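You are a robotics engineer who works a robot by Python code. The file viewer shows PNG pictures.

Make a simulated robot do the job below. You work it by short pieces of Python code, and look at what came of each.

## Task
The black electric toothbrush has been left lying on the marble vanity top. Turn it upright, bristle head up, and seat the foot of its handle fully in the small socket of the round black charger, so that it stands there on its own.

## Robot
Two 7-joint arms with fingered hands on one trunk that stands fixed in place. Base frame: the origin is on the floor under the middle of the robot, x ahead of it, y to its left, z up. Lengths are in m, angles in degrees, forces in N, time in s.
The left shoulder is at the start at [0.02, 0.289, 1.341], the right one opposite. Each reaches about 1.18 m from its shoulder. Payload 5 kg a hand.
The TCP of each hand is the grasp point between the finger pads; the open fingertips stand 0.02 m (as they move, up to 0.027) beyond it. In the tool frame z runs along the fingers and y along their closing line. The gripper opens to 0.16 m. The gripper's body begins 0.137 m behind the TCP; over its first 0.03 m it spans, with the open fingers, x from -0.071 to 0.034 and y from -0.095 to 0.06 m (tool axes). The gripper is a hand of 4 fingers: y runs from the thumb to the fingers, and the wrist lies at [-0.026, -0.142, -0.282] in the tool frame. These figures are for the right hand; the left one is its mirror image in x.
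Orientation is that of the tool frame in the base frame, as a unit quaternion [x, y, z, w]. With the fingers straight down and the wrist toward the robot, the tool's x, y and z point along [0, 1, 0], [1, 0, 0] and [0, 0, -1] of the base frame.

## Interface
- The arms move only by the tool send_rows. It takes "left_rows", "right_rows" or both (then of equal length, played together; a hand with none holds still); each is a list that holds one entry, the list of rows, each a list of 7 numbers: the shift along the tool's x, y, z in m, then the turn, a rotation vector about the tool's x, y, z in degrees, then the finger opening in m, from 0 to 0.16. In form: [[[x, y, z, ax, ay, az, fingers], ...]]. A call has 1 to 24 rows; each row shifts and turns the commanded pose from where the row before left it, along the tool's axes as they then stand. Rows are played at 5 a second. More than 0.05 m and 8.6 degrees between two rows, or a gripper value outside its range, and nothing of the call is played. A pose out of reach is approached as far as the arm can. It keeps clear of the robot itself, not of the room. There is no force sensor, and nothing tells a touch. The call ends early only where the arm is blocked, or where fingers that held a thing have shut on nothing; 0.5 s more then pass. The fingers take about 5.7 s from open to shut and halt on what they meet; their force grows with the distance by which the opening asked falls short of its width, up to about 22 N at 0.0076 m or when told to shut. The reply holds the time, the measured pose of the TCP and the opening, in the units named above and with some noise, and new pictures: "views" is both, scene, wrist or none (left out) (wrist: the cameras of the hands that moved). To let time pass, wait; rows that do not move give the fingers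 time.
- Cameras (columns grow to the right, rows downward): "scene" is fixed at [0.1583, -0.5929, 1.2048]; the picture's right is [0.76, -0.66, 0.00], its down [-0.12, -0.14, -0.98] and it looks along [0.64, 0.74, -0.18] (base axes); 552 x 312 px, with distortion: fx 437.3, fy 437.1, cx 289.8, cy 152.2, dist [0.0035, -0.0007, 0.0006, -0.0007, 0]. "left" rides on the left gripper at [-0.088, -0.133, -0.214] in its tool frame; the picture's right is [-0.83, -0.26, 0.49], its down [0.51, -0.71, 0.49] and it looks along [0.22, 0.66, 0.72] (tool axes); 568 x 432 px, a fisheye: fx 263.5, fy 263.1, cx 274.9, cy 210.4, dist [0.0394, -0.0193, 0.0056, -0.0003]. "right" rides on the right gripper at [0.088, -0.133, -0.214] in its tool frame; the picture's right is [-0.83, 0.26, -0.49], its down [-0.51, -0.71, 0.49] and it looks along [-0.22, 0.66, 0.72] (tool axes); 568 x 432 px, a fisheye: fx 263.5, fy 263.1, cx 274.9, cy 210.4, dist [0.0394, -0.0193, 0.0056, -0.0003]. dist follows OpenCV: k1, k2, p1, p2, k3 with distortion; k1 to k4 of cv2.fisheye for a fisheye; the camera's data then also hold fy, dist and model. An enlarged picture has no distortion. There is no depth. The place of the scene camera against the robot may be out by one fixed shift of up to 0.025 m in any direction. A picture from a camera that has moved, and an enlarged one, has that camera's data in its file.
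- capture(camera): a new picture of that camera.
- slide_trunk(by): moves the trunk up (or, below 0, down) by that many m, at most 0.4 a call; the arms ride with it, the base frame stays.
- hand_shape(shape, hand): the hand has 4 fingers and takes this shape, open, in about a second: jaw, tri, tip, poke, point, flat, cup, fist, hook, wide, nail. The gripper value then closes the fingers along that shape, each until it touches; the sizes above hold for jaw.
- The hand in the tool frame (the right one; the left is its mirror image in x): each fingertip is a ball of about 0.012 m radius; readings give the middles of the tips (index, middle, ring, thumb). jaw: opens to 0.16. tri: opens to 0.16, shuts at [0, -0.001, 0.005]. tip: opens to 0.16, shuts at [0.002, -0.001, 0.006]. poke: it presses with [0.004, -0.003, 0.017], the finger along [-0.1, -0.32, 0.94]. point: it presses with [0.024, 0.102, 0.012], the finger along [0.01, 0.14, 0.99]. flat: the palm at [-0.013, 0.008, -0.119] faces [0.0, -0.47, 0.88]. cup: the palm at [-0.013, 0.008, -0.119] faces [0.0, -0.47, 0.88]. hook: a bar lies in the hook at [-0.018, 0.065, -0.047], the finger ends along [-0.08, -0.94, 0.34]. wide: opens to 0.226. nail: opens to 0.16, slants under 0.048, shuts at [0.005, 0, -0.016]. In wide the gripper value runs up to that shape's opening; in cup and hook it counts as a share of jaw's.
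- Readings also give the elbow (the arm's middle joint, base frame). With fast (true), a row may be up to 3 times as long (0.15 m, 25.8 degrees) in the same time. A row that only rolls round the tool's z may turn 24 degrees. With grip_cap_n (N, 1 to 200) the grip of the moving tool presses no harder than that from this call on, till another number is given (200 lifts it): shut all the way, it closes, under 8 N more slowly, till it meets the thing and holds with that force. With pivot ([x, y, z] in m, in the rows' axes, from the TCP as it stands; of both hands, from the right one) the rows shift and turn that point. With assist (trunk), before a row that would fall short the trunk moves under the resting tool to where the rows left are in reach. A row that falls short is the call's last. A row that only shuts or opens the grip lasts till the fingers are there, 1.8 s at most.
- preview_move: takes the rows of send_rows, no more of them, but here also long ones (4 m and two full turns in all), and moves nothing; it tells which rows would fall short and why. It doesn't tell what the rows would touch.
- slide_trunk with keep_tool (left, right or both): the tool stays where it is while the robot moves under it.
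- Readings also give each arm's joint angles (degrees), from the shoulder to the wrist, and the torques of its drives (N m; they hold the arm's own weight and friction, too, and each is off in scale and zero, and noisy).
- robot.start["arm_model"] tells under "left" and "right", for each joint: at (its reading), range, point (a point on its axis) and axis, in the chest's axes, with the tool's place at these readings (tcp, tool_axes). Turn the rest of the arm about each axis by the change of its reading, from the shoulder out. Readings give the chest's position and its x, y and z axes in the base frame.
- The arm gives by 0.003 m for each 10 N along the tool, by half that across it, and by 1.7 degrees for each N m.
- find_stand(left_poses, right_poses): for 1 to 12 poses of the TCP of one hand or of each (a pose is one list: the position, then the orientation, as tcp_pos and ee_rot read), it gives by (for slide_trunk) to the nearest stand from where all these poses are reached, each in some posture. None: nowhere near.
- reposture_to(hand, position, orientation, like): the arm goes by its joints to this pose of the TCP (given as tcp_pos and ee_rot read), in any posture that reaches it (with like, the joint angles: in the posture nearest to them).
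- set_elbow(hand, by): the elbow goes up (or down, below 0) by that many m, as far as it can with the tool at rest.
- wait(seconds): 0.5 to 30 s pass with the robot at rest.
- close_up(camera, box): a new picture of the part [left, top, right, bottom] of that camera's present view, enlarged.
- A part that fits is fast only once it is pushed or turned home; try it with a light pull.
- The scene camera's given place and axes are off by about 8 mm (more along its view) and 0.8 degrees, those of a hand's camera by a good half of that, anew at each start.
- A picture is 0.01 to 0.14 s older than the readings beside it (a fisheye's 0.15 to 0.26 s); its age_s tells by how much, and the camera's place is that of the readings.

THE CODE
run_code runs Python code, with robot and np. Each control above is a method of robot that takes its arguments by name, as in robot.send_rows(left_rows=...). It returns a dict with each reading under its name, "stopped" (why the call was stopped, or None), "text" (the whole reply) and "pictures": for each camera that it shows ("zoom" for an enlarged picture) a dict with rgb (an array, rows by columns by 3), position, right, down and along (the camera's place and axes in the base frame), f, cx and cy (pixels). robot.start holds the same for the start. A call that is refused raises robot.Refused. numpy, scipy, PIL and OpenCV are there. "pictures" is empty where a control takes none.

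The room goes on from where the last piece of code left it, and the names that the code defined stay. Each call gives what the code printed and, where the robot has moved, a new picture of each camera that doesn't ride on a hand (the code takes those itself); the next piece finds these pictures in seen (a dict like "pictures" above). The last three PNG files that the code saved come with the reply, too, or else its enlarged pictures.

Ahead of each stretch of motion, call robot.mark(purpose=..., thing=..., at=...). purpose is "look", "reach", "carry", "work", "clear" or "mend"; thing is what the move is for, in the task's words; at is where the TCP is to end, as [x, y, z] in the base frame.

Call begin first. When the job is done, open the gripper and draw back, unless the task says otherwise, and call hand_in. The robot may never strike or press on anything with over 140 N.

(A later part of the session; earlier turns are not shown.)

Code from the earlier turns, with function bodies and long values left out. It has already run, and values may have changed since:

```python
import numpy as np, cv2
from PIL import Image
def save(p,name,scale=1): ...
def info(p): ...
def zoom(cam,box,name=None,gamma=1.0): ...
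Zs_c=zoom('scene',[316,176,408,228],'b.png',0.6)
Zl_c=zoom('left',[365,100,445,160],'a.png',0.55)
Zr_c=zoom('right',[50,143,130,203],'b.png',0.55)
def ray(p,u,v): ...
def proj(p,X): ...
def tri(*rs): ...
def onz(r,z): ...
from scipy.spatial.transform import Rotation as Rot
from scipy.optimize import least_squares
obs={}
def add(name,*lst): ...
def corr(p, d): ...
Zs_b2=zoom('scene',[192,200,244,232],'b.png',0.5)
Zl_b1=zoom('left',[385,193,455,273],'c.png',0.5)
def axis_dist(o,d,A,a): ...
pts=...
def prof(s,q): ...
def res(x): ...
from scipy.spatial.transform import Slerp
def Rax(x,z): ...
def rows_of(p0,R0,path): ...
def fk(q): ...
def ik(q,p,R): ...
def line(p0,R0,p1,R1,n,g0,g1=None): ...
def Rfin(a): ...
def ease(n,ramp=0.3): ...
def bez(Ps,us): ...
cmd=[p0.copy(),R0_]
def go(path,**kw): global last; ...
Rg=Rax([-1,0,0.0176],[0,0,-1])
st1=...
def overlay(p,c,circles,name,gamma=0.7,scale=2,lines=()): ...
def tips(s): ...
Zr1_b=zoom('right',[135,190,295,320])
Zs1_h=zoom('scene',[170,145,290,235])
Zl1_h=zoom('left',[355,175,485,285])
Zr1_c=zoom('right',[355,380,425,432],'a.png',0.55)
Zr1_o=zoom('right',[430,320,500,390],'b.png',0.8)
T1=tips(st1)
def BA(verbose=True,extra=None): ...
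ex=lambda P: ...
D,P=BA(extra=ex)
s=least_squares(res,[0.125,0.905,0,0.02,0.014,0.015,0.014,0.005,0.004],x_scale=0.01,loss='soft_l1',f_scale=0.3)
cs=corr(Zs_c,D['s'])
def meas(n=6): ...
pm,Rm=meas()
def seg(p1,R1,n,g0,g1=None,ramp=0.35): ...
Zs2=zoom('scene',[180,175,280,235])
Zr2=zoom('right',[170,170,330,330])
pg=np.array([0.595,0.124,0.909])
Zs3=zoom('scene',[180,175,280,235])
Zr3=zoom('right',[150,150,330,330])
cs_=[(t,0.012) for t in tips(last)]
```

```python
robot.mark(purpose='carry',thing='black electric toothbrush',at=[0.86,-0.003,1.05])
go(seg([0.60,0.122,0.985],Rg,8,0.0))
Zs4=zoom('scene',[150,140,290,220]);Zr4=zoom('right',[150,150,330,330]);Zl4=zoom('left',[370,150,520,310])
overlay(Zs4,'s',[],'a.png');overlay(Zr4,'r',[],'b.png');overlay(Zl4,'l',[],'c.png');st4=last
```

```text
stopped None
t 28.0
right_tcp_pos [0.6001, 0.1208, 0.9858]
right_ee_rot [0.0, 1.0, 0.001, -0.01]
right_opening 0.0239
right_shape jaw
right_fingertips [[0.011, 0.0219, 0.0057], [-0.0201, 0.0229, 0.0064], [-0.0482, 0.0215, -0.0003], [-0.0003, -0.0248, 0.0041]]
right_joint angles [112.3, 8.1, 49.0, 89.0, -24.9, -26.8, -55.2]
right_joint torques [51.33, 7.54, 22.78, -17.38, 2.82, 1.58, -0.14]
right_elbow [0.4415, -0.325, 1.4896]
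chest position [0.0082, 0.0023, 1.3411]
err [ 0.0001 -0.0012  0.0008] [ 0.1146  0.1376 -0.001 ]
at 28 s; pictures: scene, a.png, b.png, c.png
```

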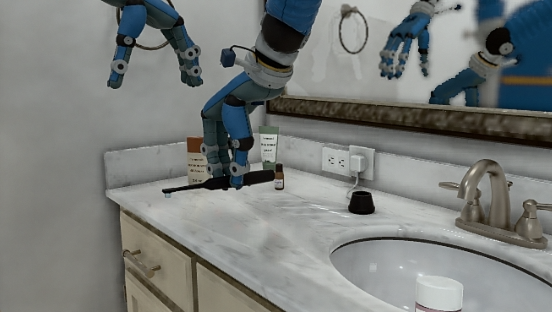

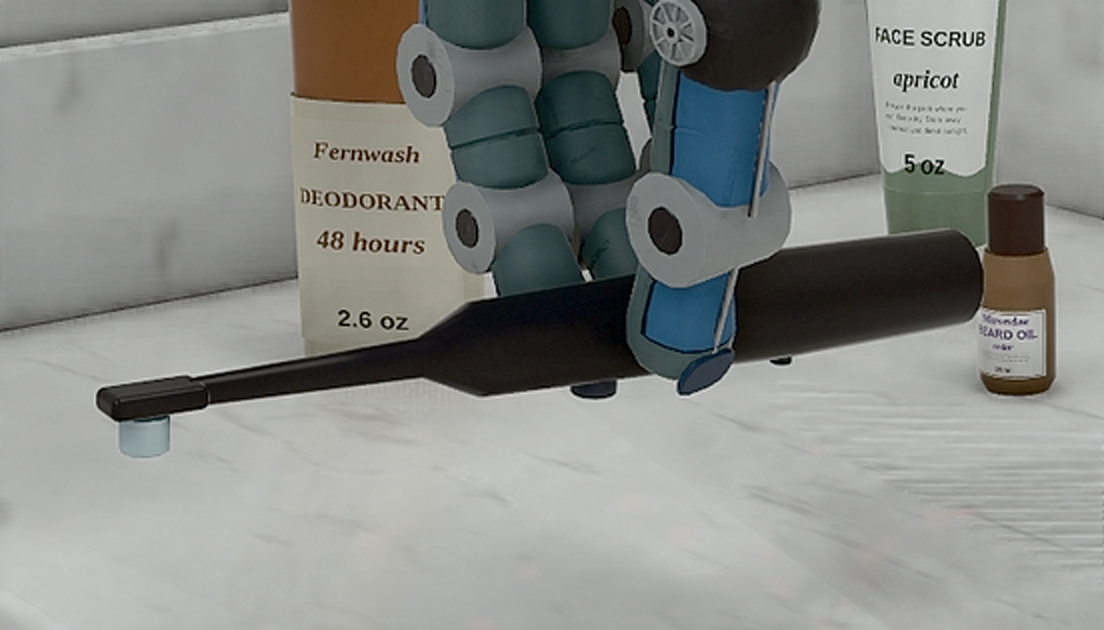

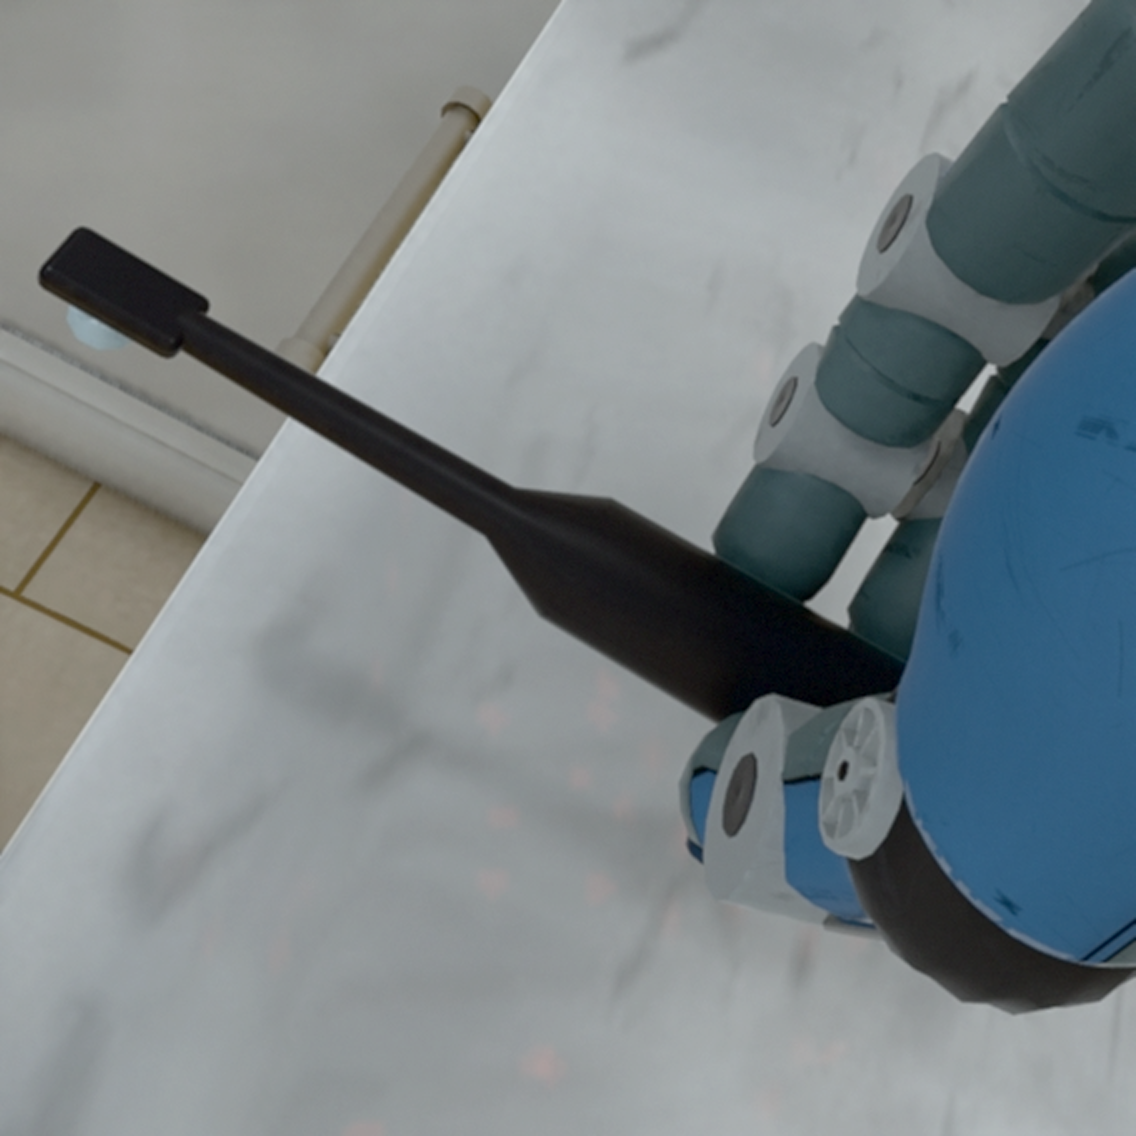

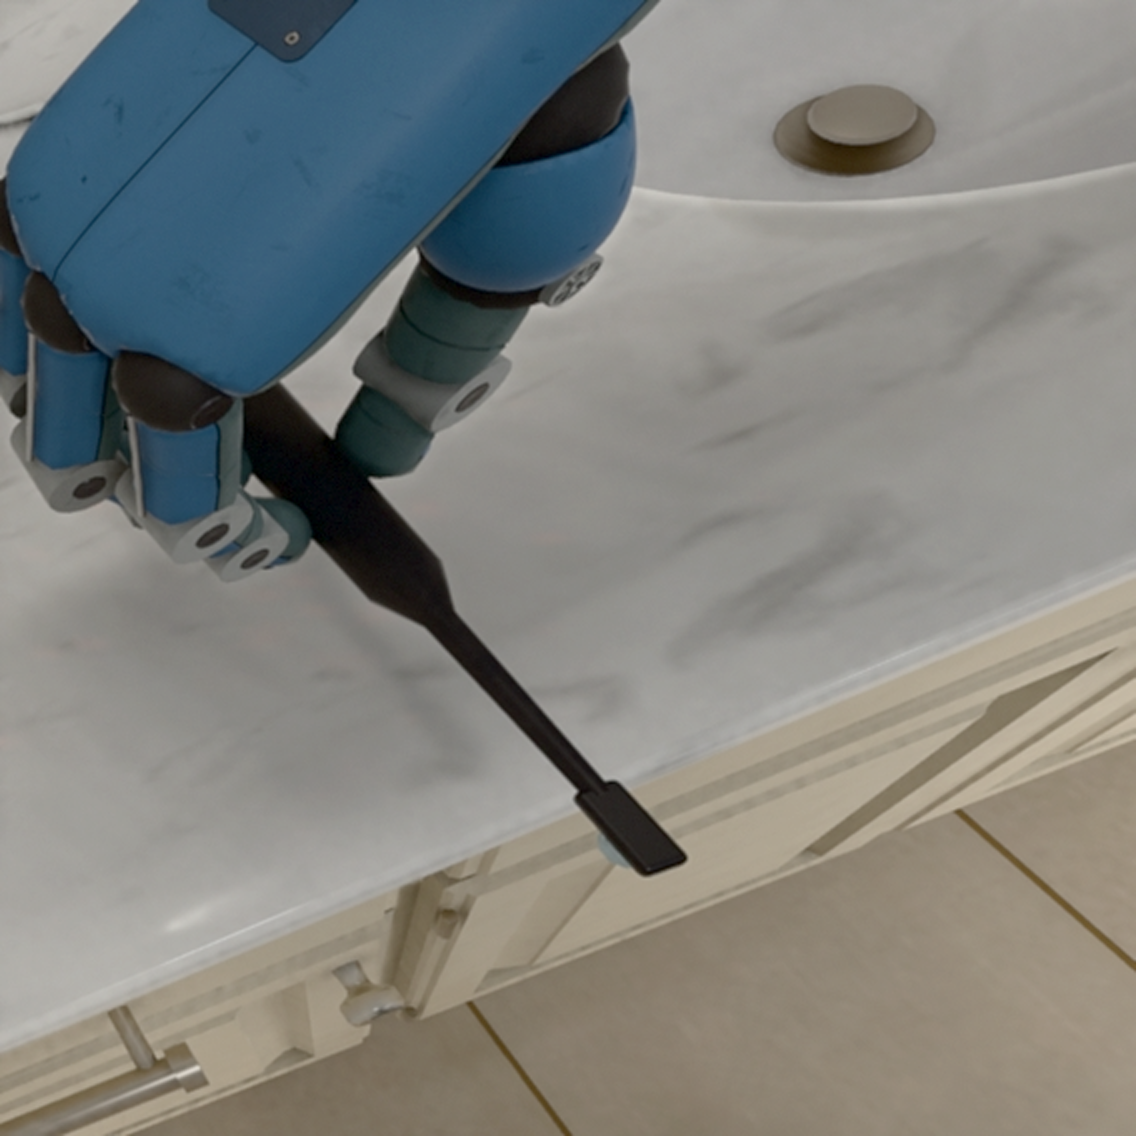

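```python
PS=[0,0.03,0.06,0.10,0.148,0.1628,0.221];PR=[0.0131,0.0138,0.0141,0.0133,0.0117,0.0047,0.0034]
def fit_brush(edges,marks,F0,a0):
    a0=np.array(a0,float);e1=np.cross(a0,[0.3,1,0.2]);e1/=np.linalg.norm(e1);e2=np.cross(a0,e1)
    E=[ray(corr(p,D[c]),u/k,v/k) for c,p,k,l in edges for u,v in l]
    M=[(ray(corr(p,D[c]),u/k,v/k),s) for c,p,k,u,v,s in marks]
    def un(x):
        a=a0+x[3]*e1+x[4]*e2;return x[:3],a/np.linalg.norm(a)
    def rs(x):
        F,a=un(x);r=[]
        for o,d in E:
            rr,s=axis_dist(o,d,F,a);r.append(abs(rr)-np.interp(s,PS,PR))
        for (o,d),s in M: r+=list(np.cross(F+a*s-o,d))
        return np.array(r)*1000
    s=least_squares(rs,np.r_[F0,0,0],x_scale=0.01);print('rms mm',np.sqrt(np.mean(s.fun**2)).round(2),'max',np.abs(s.fun).max().round(2))
    return un(s.x)
F,a=fit_brush([('s',Zs4,2,[(951,229),(800,248),(620,279),(470,303),(974,318),(820,348),(560,386),(484,396),(215,378),(217,402)]),
 ('l',Zl4,2,[(285,386),(440,562),(371,599),(262,484),(604,781),(583,791)]),
 ('r',Zr4,2,[(611,499),(890,654),(541,614),(712,717),(212,318),(188,351)])],
 [('s',Zs4,2,962.5,273.5,0),('s',Zs4,2,477,349,0.148),('s',Zs4,2,421,358,0.1628),('l',Zl4,2,405.5,580.5,0.148),('l',Zl4,2,440,618,0.1628),('r',Zr4,2,576,556.5,0.148),('r',Zr4,2,501,511,0.1628)],[0.704,0.119,0.978],[-1,0,0.0])
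pt=cmd[0]+np.array([0.0003,-0.0007,0.0005]);Rt=Rot.from_quat(last['right_ee_rot'])
Ft=Rt.inv().apply(F-pt);at=Rt.inv().apply(a);print(F,a,'tool',Ft,at)
def pose_for(foot,yaw):
    R=Rfin(yaw);v=R.apply(at);ax=np.cross(v,[0,0,1]);R=Rot.from_rotvec(ax)*R
    return np.array(foot)-R.apply(Ft),R
for yaw in (35,45,55):
    pe,Re=pose_for(P['socket']+[0,0,0.02],yaw)
    us=ease(24,0.25);ps=bez([cmd[0],cmd[0]+[0.03,-0.0,0.07],pe+[-0.06,0.04,0.05],pe],us)
    sl=Slerp([0,1],Rot.concatenate([cmd[1],Re]))
    path=[(p,sl(min(1,u)),0.0) for p,u in zip(ps,us)]
    q=np.array(last['right_joint angles'])
    for i,(p,R,g) in enumerate(path+[(pe-[0,0,0.05],Re,0)]):
        q=ik(q,p,R);t,_,pp,axs=fk(q)
        if i%3==0: print(i,np.round(q),'elb',pp[3],'wr',pp[5],'foot',p+R.apply(Ft),'head',p+R.apply(Ft+0.245*at))
    rows=np.array(rows_of(cmd[0],cmd[1],path));print(np.linalg.norm(rows[:,:3],axis=1).max(),np.linalg.norm(rows[:,3:6],axis=1).max())
```

```text
rms mm 0.63 max 1.44
[0.7041 0.1179 0.9746] [-0.9992  0.0259  0.031 ] tool [-0.104  -0.0035  0.0088] [ 0.9996  0.026  -0.0109]
0 [111.   8.  49.  87. -25. -28. -56.] elb [ 0.4442 -0.3246  1.4808] wr [ 0.6314 -0.0234  1.2665] foot [0.7044 0.1176 0.9756] head [0.4597 0.1263 0.9833]
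3 [109.  14.  52.  90. -22. -22. -55.] elb [ 0.4421 -0.3705  1.4669] wr [ 0.6322 -0.064   1.2628] foot [0.7146 0.1033 0.9888] head [0.4736 0.1423 1.0092]
6 [101.  27.  60.  95. -17. -11. -55.] elb [ 0.4277 -0.4633  1.4042] wr [ 0.6244 -0.1424  1.2309] foot [0.7406 0.0681 1.0027] head [0.5227 0.163  1.0622]
9 [ 84.  37.  77.  99. -14.   1. -56.] elb [ 0.3932 -0.5319  1.2944] wr [ 0.6001 -0.1926  1.1769] foot [0.766  0.0353 1.0026] head [0.5909 0.1653 1.1143]
12 [ 59.  39. 102. 101. -19.  14. -54.] elb [ 0.3394 -0.5441  1.1586] wr [ 0.5684 -0.2011  1.1191] foot [0.7892 0.0124 0.9942] head [0.6677 0.1462 1.1597]
15 [ 39.  31. 122. 101. -31.  25. -45.] elb [ 0.2836 -0.4915  1.0413] wr [ 0.5426 -0.1695  1.0709] foot [0.8131 0.0002 0.9819] head [0.7461 0.1061 1.1924]
18 [ 27.  16. 135.  97. -44.  36. -35.] elb [ 0.2415 -0.3915  0.9658] wr [ 0.5347 -0.1083  1.0399] foot [ 0.8402 -0.0028  0.9662] head [0.8179 0.049  1.2047]
21 [ 24.   6. 141.  91. -53.  43. -26.] elb [ 0.2271 -0.3162  0.9451] wr [ 0.5417 -0.0595  1.0279] foot [ 0.859  -0.0012  0.952 ] head [0.8567 0.0063 1.1969]
24 [ 22.   4. 142.  85. -62.  41. -16.] elb [ 0.2139 -0.2995  0.9377] wr [ 0.5435 -0.0514  0.9764] foot [ 0.8619 -0.0006  0.8992] head [ 0.8619 -0.0006  1.1442]
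0.017286926946970357 8.353534775597451
0 [111.   8.  49.  87. -25. -28. -56.] elb [ 0.4442 -0.3244  1.4807] wr [ 0.6317 -0.0232  1.2666] foot [0.7044 0.1177 0.9755] head [0.4597 0.1262 0.9834]
3 [109.  14.  52.  89. -22. -24. -55.] elb [ 0.443  -0.3679  1.4656] wr [ 0.6366 -0.062   1.264 ] foot [0.7146 0.1041 0.988 ] head [0.4735 0.141  1.0105]
6 [101.  26.  60.  92. -16. -15. -55.] elb [ 0.4308 -0.4552  1.4059] wr [ 0.6388 -0.14    1.2355] foot [0.7411 0.0704 1.0007] head [0.5219 0.159  1.065 ]
9 [ 87.  36.  74.  95. -11.  -6. -57.] elb [ 0.401  -0.5222  1.3099] wr [ 0.624  -0.196   1.1854] foot [0.7672 0.0388 1.0003] head [0.5888 0.1593 1.1172]
12 [ 64.  39.  98.  97. -10.   5. -57.] elb [ 0.3529 -0.5451  1.1862] wr [ 0.5983 -0.216   1.13  ] foot [0.7911 0.016  0.9925] head [0.6646 0.14   1.1618]
15 [ 42.  33. 122.  98. -17.  15. -54.] elb [ 0.2944 -0.5061  1.0619] wr [ 0.5726 -0.1996  1.0811] foot [0.8151 0.003  0.9809] head [0.7427 0.1013 1.1934]
18 [ 27.  18. 140.  96. -28.  24. -48.] elb [ 0.2392 -0.4072  0.9691] wr [ 0.5578 -0.1537  1.0456] foot [ 0.8414 -0.0016  0.966 ] head [0.8158 0.0468 1.2048]
21 [ 22.   8. 148.  92. -40.  29. -38.] elb [ 0.2153 -0.3302  0.9403] wr [ 0.5568 -0.1129  1.0288] foot [ 0.8592 -0.001   0.952 ] head [0.8563 0.006  1.1969]
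24 [ 21.   6. 148.  86. -53.  26. -25.] elb [ 0.2036 -0.3176  0.9337] wr [ 0.5572 -0.1059  0.9763] foot [ 0.8619 -0.0006  0.8992] head [ 0.8619 -0.0006  1.1442]
0.017350924776385352 7.9776646643278735
0 [111.   8.  49.  87. -25. -28. -56.] elb [ 0.4443 -0.3242  1.4806] wr [ 0.632  -0.0231  1.2667] foot [0.7044 0.1177 0.9755] head [0.4597 0.1261 0.9835]
3 [109.  13.  52.  88. -22. -25. -55.] elb [ 0.4439 -0.365   1.4644] wr [ 0.6409 -0.0598  1.2652] foot [0.7147 0.105  0.9872] head [0.4734 0.1396 1.0117]
6 [101.  24.  60.  90. -15. -20. -55.] elb [ 0.4341 -0.446   1.4077] wr [ 0.6529 -0.1367  1.2399] foot [0.7416 0.0728 0.9989] head [0.5213 0.155  1.0675]
9 [ 89.  34.  72.  91.  -9. -12. -56.] elb [ 0.4094 -0.5094  1.3248] wr [ 0.6481 -0.1972  1.1934] foot [0.7684 0.0423 0.9983] head [0.587  0.1535 1.1198]
12 [ 71.  39.  91.  92.  -3.  -4. -59.] elb [ 0.3705 -0.5404  1.2209] wr [ 0.6297 -0.2274  1.1402] foot [0.7928 0.0196 0.9909] head [0.6618 0.1339 1.1636]
15 [ 49.  35. 116.  93.  -4.   6. -59.] elb [ 0.3185 -0.5229  1.1032] wr [ 0.6065 -0.2253  1.0906] foot [0.8169 0.0058 0.9801] head [0.7398 0.0966 1.1942]
18 [ 32.  24. 137.  92. -10.  15. -57.] elb [ 0.2625 -0.4459  0.9991] wr [ 0.5879 -0.1947  1.051 ] foot [ 0.8426 -0.0003  0.9658] head [0.814  0.0446 1.2049]
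21 [ 25.  13. 148.  91. -20.  19. -51.] elb [ 0.2309 -0.3717  0.9549] wr [ 0.5809 -0.163   1.0296] foot [ 0.8594 -0.0008  0.952 ] head [0.856  0.0057 1.1969]
24 [ 23.  11. 148.  85. -36.  15. -35.] elb [ 0.2187 -0.3575  0.9458] wr [ 0.58   -0.1571  0.9762] foot [ 0.8619 -0.0006  0.8992] head [ 0.8619 -0.0006  1.1442]
0.017417546591897502 7.609176748643159
at 28 s; pictures: none, as the robot has not moved
```

```python
pe,Re=pose_for(P['socket']+[0,0,0.018],36)
us=ease(24,0.25);ps=bez([cmd[0],cmd[0]+[0.03,-0.0,0.07],pe+[-0.05,0.03,0.055],pe],us)
sl=Slerp([0,1],Rot.concatenate([cmd[1],Re]))
path=[(p,sl(min(1,u)),0.0) for p,u in zip(ps,us)]
pv=robot.preview_move(right_rows=[rows_of(cmd[0],cmd[1],path)]);print(pv['text'],pe)
if pv['text'].startswith('every row'):
    robot.mark(purpose='carry',thing='black electric toothbrush',at=[float(v) for v in pe])
    go(path);st5=last
    L5=robot.capture(camera='left')['pictures']['left'];save(L5,'c.png',2)
    Zr5=zoom('right',[150,150,330,330]);overlay(Zr5,'r',[],'b.png')
```

```text
every row is in reach
right fingertips at the last pose, as now bent (base frame): [[0.874, -0.02, 1.063], [0.875, -0.021, 1.033], [0.869, -0.025, 1.004], [0.846, 0.016, 1.051]] [ 0.8562 -0.0057  1.0513]
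stopped stopped in row 12 (right hand): the held thing left the tool; the commanded pose is now the measured one
t 33.2
right_tcp_pos [0.71, 0.0738, 1.0612]
right_ee_rot [0.395, 0.82, 0.393, -0.129]
right_opening 0.0
right_shape jaw
right_fingertips [[0.011, 0.0112, 0.0074], [-0.0202, 0.0109, 0.0061], [-0.0486, 0.0148, 0.0006], [0.0, -0.0144, 0.005]]
right_joint angles [76.2, 40.1, 84.9, 101.6, -15.0, 6.1, -55.4]
right_joint torques [48.83, 1.98, 28.96, -2.33, 0.43, -0.09, -0.34]
right_elbow [0.3744, -0.553, 1.2522]
chest position [0.0105, 0.0003, 1.3392]
err [-0.1462  0.0795  0.0099] [-57.2932 -17.6813  58.5558]
at 34 s; pictures: scene, c.png, b.png
```

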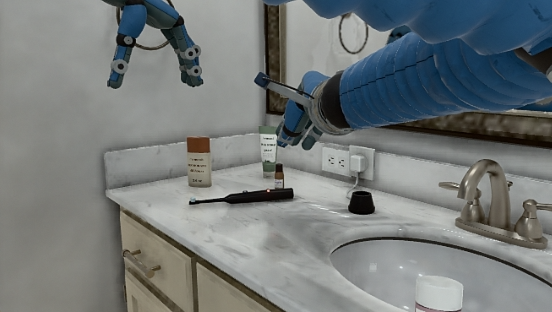

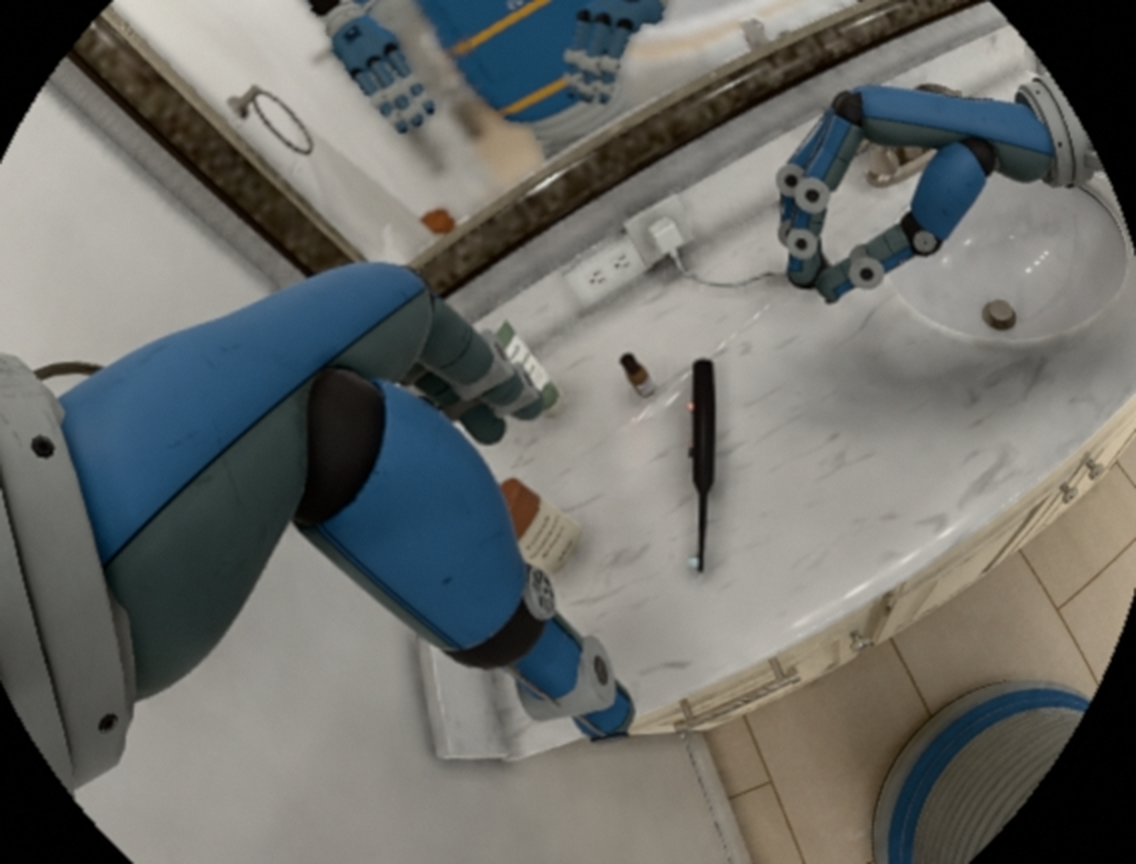

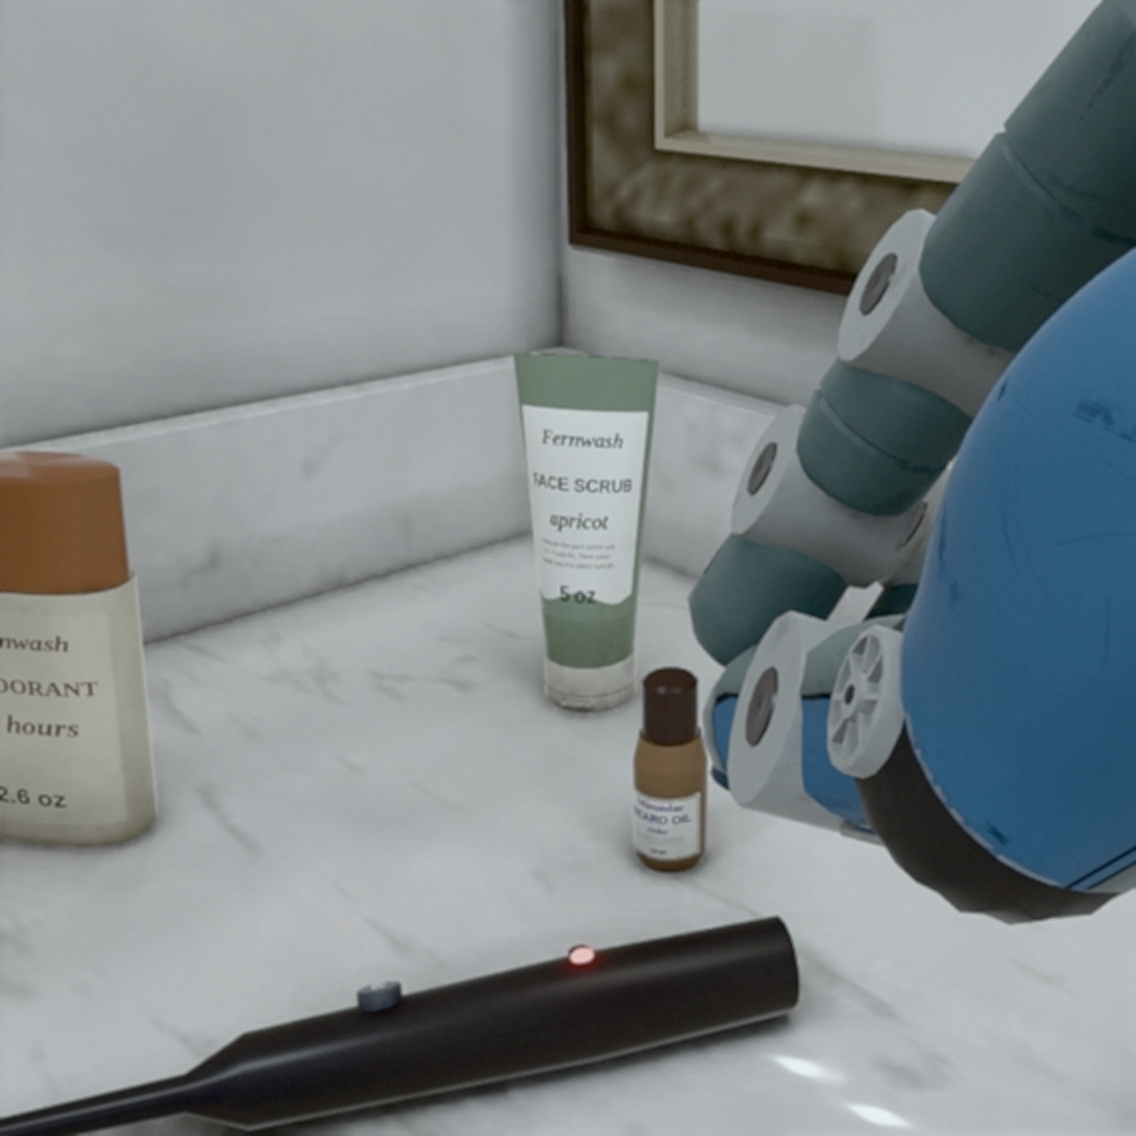

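```python
cmd[0]=np.array(last['right_tcp_pos']);cmd[1]=Rot.from_quat(last['right_ee_rot'])
Zs6=zoom('scene',[180,165,305,228]);Zl6=zoom('left',[295,168,405,298]);Zr6=zoom('right',[95,270,305,390])
overlay(Zs6,'s',[],'a.png');overlay(Zl6,'l',[],'b.png');overlay(Zr6,'r',[],'c.png')
```

```text
at 37 s; pictures: a.png, b.png, c.png
```

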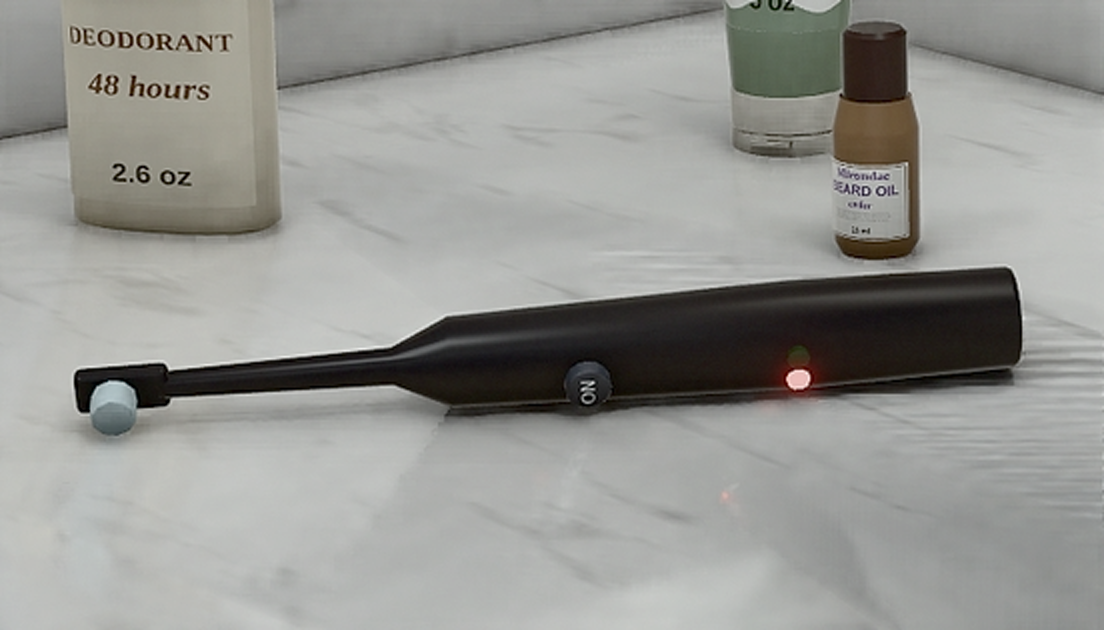

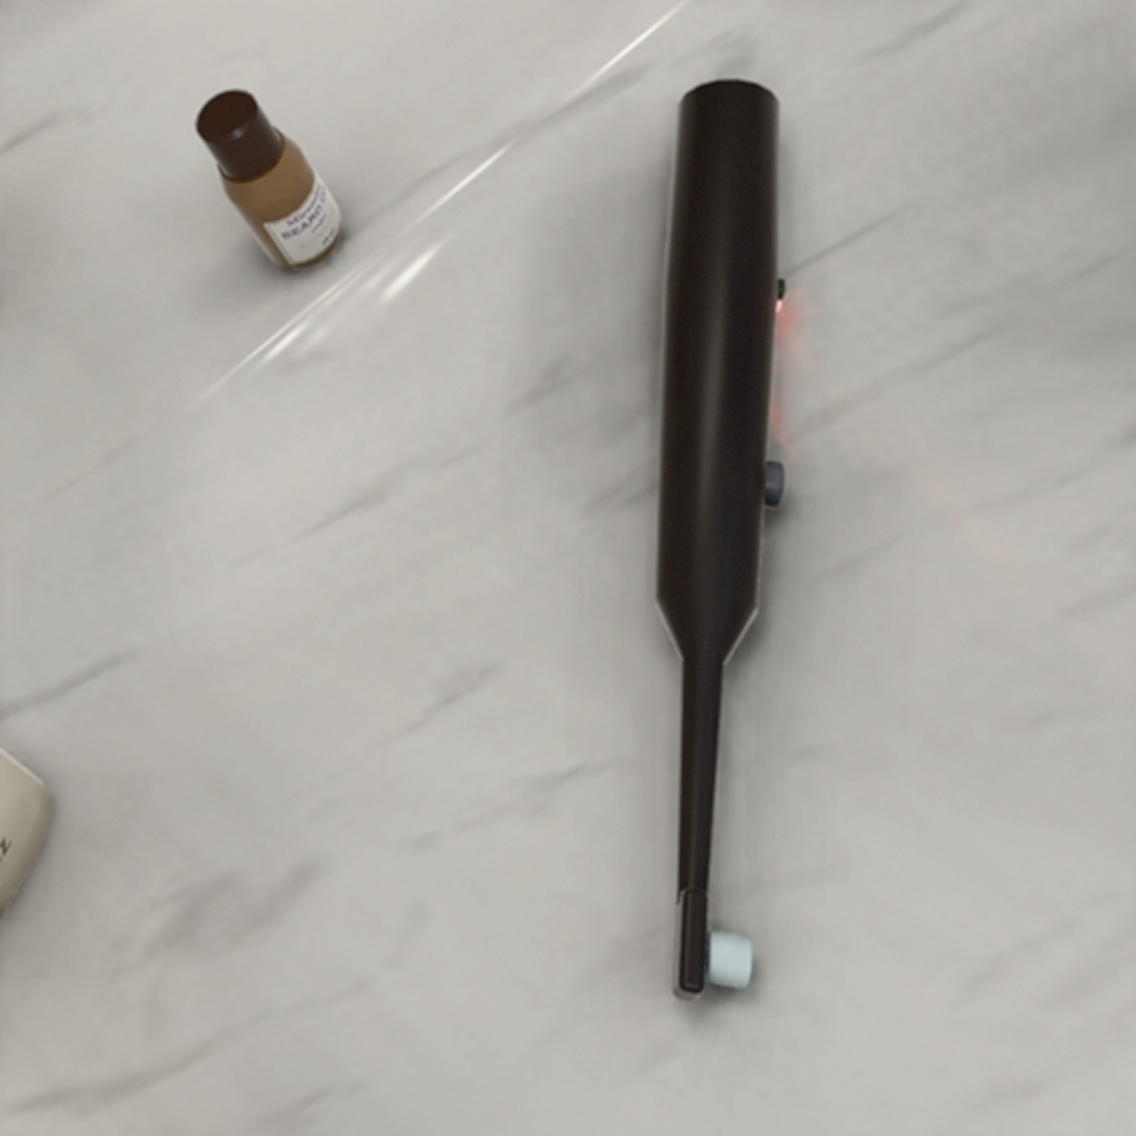

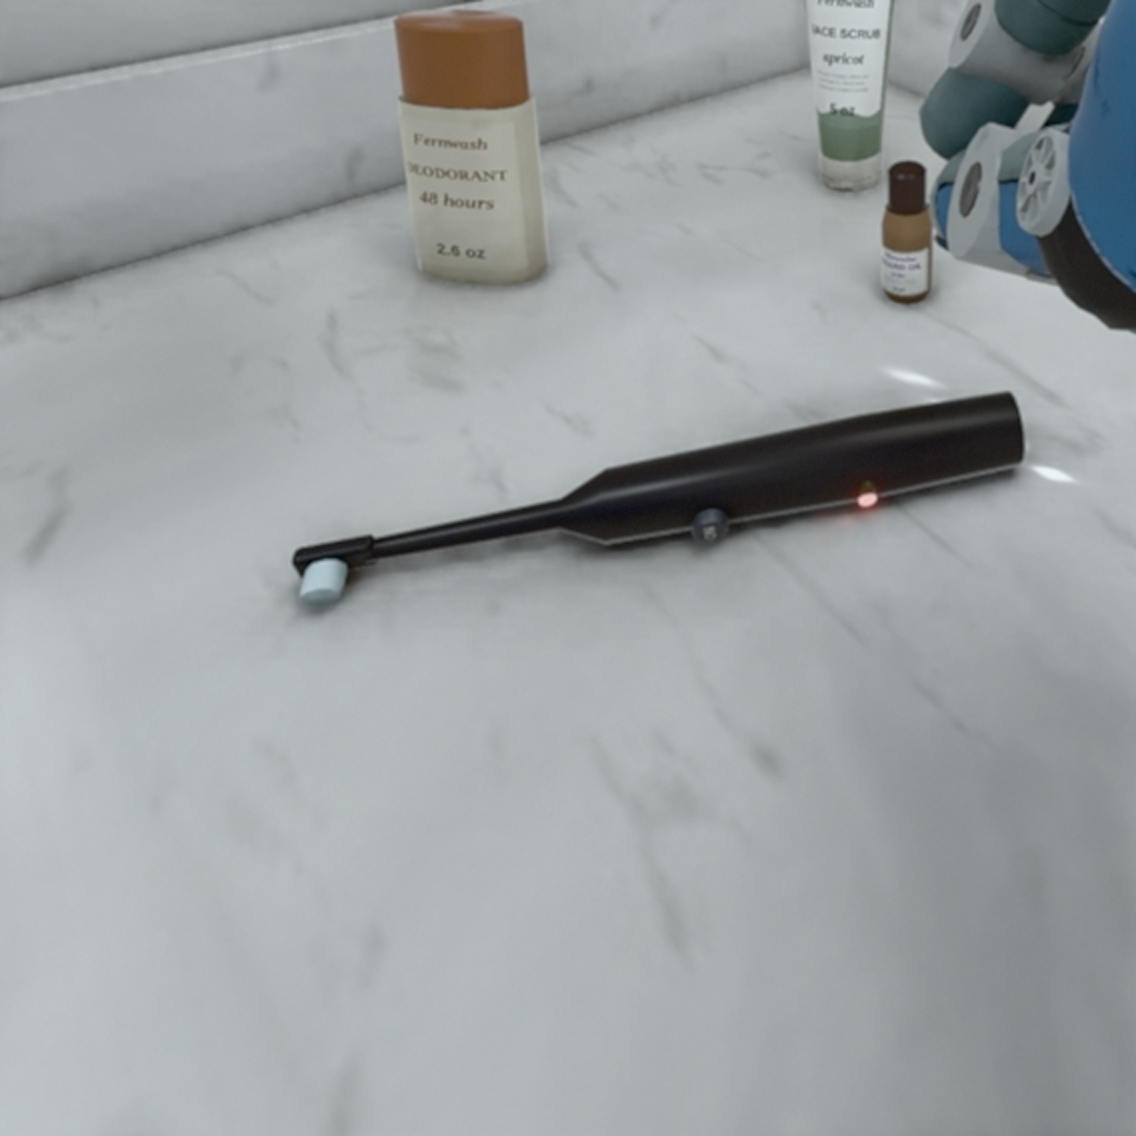

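```python
import time
ims=[]
for i in range(12):
    r=robot.close_up(camera='scene',box=[225,178,300,212]);ims.append(cv2.resize(r['pictures']['zoom']['rgb'],(368,210)));print(r.get('taken'),end=' | ')
    time.sleep(0.4)
Image.fromarray(np.vstack([np.hstack(ims[i:i+3]) for i in range(0,12,3)])).save('a.png')
```

```text
None | None | None | None | None | None | None | None | None | None | None | None |
at 44 s; pictures: a.png
```

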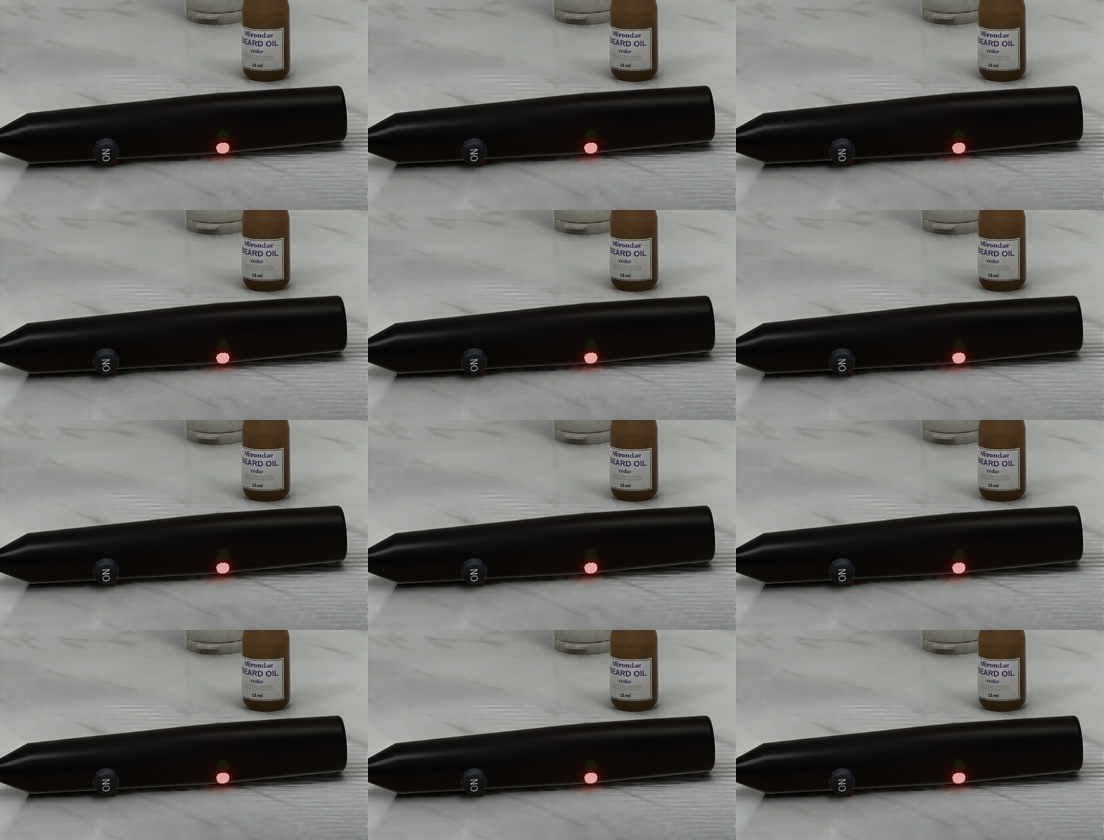

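```python
Zs6=zoom('scene',[180,165,305,228]);Zl6=zoom('left',[295,168,405,298]);Zr6b=zoom('right',[95,270,305,390])
print(np.abs(Zr6b['rgb'].astype(int)-Zr6['rgb']).max(),Zr6['position'],Zr6b['position'],Zl6['position'])
add('captop',('l',Zl6,227/2,116/2),('r',Zr6,906/2,167/2))
add('deod26',('r',Zr6,461/2,250/2));add('tubeTR',('r',Zr5,657/2,360/2))
add('sh6',('s',Zs6,448/2,362/2),('l',Zl6,707.5/2,603/2),('r',Zr6,607.5/2,507/2))
add('nk6',('s',Zs6,392/2,366/2),('l',Zl6,703/2,659/2),('r',Zr6,561/2,513/2))
add('ft6',('s',Zs6,1012/2,316/2),('l',Zl6,729/2,99/2),('r',Zr6,1014/2,428/2))
D,P=BA(extra=ex)
F,a=fit_brush([('s',Zs6,2,[(1008,266),(780,281),(600,301),(448,317),(1015,366),(700,395),(450,408),(175,371),(175,396)]),
 ('l',Zl6,2,[(679,100),(779,99),(667,270),(777,270),(661,450),(766,440),(657,600),(758,606),(680,885),(710,885)]),
 ('r',Zr6,2,[(1008,392),(850,418),(607,469),(1020,464),(800,511),(608,545),(378,537),(378,559)])],
 [(c,p,1,u,v,s) for n,s in (('ft6',0),('sh6',0.148),('nk6',0.1628)) for c,p,u,v in obs[n]],P['ft6'],(P['nk6']-P['ft6'])/0.163)
print(F,a)
def brush_lines(F,a):
    e1=np.cross(a,[0.3,1,0.2]);e1/=np.linalg.norm(e1);e2=np.cross(a,e1);t=np.linspace(0,2*np.pi,40)[:,None]
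    return [F+a*s+r*(np.cos(t)*e1+np.sin(t)*e2) for s,r in zip(PS,PR)]
Ls=brush_lines(F,a)
overlay(Zs6,'s',[],'a.png',lines=Ls);overlay(Zl6,'l',[],'b.png',lines=Ls);overlay(Zr6,'r',[],'c.png',lines=Ls)
```

```text
56 [ 0.5309 -0.0888  1.1764] [ 0.531  -0.0888  1.1764] [0.4206 0.242  1.3893]
s [-0.0047  0.0079 -0.0188] [-0.3313 -0.644   0.14  ]
l [ 0.0012 -0.0027 -0.0029] [-0.008  -0.1674 -0.0331]
r [0.0016 0.0029 0.0033] [-0.1542  0.1136  0.2309]
('s', array([ 0.1583, -0.5929,  1.2048])) [-0.0001 -0.0001 -0.    ]
('l', array([0.4207, 0.2404, 1.3898])) [-0.      0.0007  0.0001]
('r', array([ 0.633 , -0.2247,  1.336 ])) [-0.0003  0.0004  0.0005]
('r', array([ 0.5096, -0.0065,  1.1815])) [ 0.0006 -0.0002 -0.0005]
('l', array([0.4206, 0.242 , 1.3893])) [-0.0005 -0.001   0.0001]
('r', array([ 0.5309, -0.0888,  1.1764])) [ 0.0005  0.0004 -0.    ]
('l', array([0.4202, 0.2418, 1.3879])) [ 0.0005 -0.      0.0001]
socket [ 0.862  -0.0001  0.9283] [0.0018 0.0011 0.0015] [0.0001, 0.0001, 0.0004, 0.0003]
hole1 [1.0102 0.2458 0.9429] [0.0028 0.0017 0.0015] [0.0002, 0.0001, 0.0002]
hole2 [1.0101 0.2058 0.9429] [0.0027 0.0016 0.0015] [0.0003, 0.0001, 0.0003]
plateTL [1.0112 0.2753 0.9768] [0.0028 0.0018 0.0015] [0.0005, 0.0007, 0.0005]
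plate2BR [1.011  0.0886 0.9136] [0.0026 0.0014 0.0017] [0.0007, 0.0006, 0.0005, 0.0009]
captop [0.8375 0.2589 0.9545] [0.002  0.0016 0.0013] [0.0004, 0.0013, 0.0007, 0.0014, 0.0006]
tubeTR [0.914  0.3531 1.0371] [0.0026 0.002  0.0013] [0.0003, 0.0, 0.0003]
handleL [ 0.9454 -0.1368  0.9616] [0.0022 0.0013 0.0017] [0.0007, 0.0004, 0.0005]
ballR [ 0.9453 -0.3141  0.9598] [0.0023 0.0017 0.002 ] [0.0002, 0.0003, 0.0004]
spout [ 0.811  -0.263   0.9867] [0.0017 0.0014 0.0017] [0.0001, 0.0001, 0.0002]
headtip [0.4563 0.1241 0.9084] [0.0009 0.0012 0.0014] [0.0002, 0.0003, 0.0004]
headbase [0.4783 0.1238 0.9086] [0.0009 0.0012 0.0014] [0.0007, 0.0001, 0.0008]
neck [0.5366 0.1244 0.9039] [0.001  0.0012 0.0014] [0.0007, 0.0003, 0.001]
deod26 [0.6858 0.4186 0.9059] [0.0017 0.0022 0.0015] [0.0006, 0.0007, 0.0006]
shoulder [0.5512 0.1239 0.9043] [0.001  0.0012 0.0014] [0.0006, 0.0004, 0.0004]
index1 [0.5829 0.1645 0.9613] [0.0009 0.001  0.001 ] [0.0001, 0.0004, 0.0005]
thumb1 [0.5929 0.0848 0.9616] [0.001  0.001  0.0011] [0.0, 0.0]
sh6 [0.6623 0.218  0.8983] [0.0013 0.0015 0.0014] [0.0007, 0.0005, 0.001]
nk6 [0.65   0.2262 0.8982] [0.0013 0.0015 0.0014] [0.0003, 0.0004, 0.0006]
ft6 [0.7886 0.1403 0.9036] [0.0017 0.0013 0.0014] [0.0005, 0.0011, 0.0012]
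rms mm 0.59 max 1.49
[0.7891 0.1415 0.9026] [-0.8515  0.5234 -0.0321]
at 47 s; pictures: a.png, b.png, c.png
```

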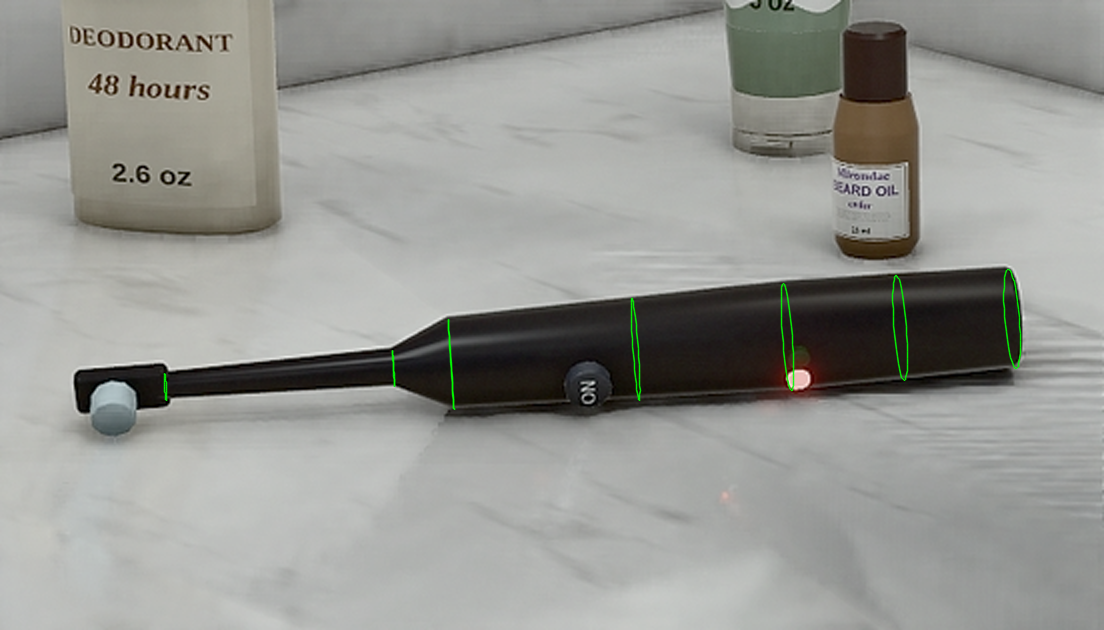

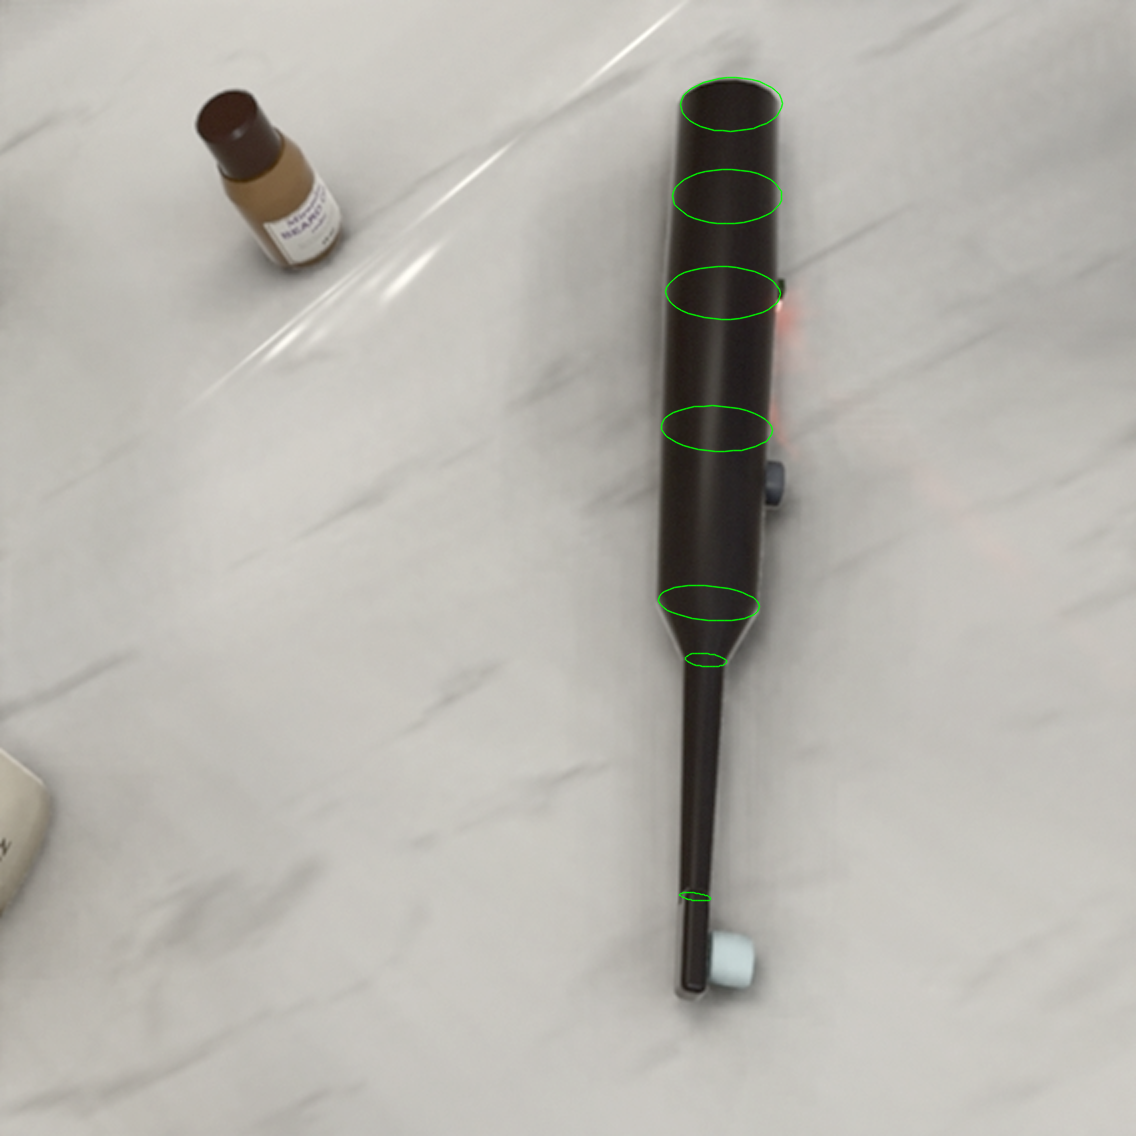

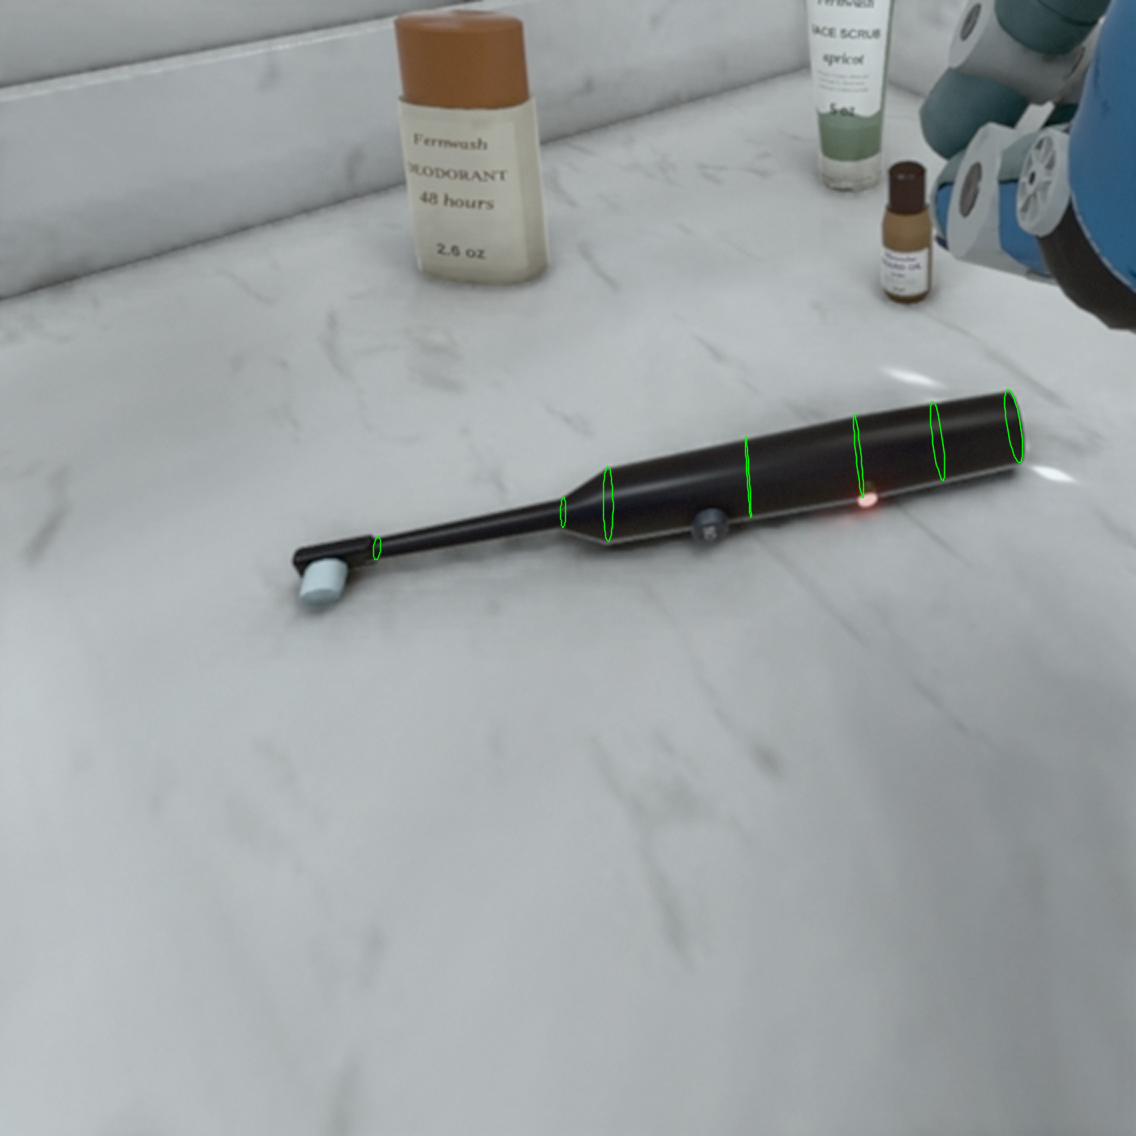

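```python
F6,a6=F.copy(),a.copy()
pg=F6+0.09*a6;print(pg)
robot.mark(purpose='mend',thing='black electric toothbrush',at=[float(pg[0]),float(pg[1]),0.904])
last=robot.hand_shape(shape='tri',hand='right');print(last['text'])
L7=robot.capture(camera='left')['pictures']['left'];save(L7,'c.png',2)
```

```text
[0.7125 0.1886 0.8997]
t: 47.7
left_tcp_pos: [0.5533, 0.3269, 1.1767]
left_ee_rot: [0.707, 0.707, 0.0, 0.0]
left_opening: 0.1595
left_shape: jaw
left_fingertips: [[-0.0104, 0.0909, 0.005], [0.0198, 0.0921, 0.0063], [0.048, 0.0932, -0.0009], [0.0003, -0.0929, 0.0035]]
left_joint angles: [170.6, 7.2, -6.7, 133.3, -3.7, 0.4, -6.1]
left_joint torques: [29.67, -7.27, 1.84, -19.62, -0.15, 3.82, 0.54]
left_elbow: [0.1276, 0.3475, 1.7709]
right_tcp_pos: [0.7088, 0.0743, 1.0624]
right_ee_rot: [0.395, 0.819, 0.395, -0.129]
right_opening: 0.1514
right_shape: tri
right_fingertips: [[0.0148, 0.0885, 0.0079], [-0.0165, 0.0832, 0.0091], [-0.0451, -0.0117, -0.084], [0.0006, -0.0874, 0.0047]]
right_joint angles: [75.8, 40.1, 85.3, 101.6, -15.1, 5.9, -55.4]
right_joint torques: [48.64, 2.32, 29.09, -2.81, 0.51, -0.1, -0.26]
right_elbow: [0.3733, -0.5531, 1.2486]
trunk travel left (down, up): [-0.342, 0.348]
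chest position: [0.0105, 0.0005, 1.3392]
chest axes: [[1.0, 0.0, -0.0067], [0.0, 1.0, -0.0003], [0.0067, 0.0003, 1.0]]
at 48 s; pictures: scene, c.png
```

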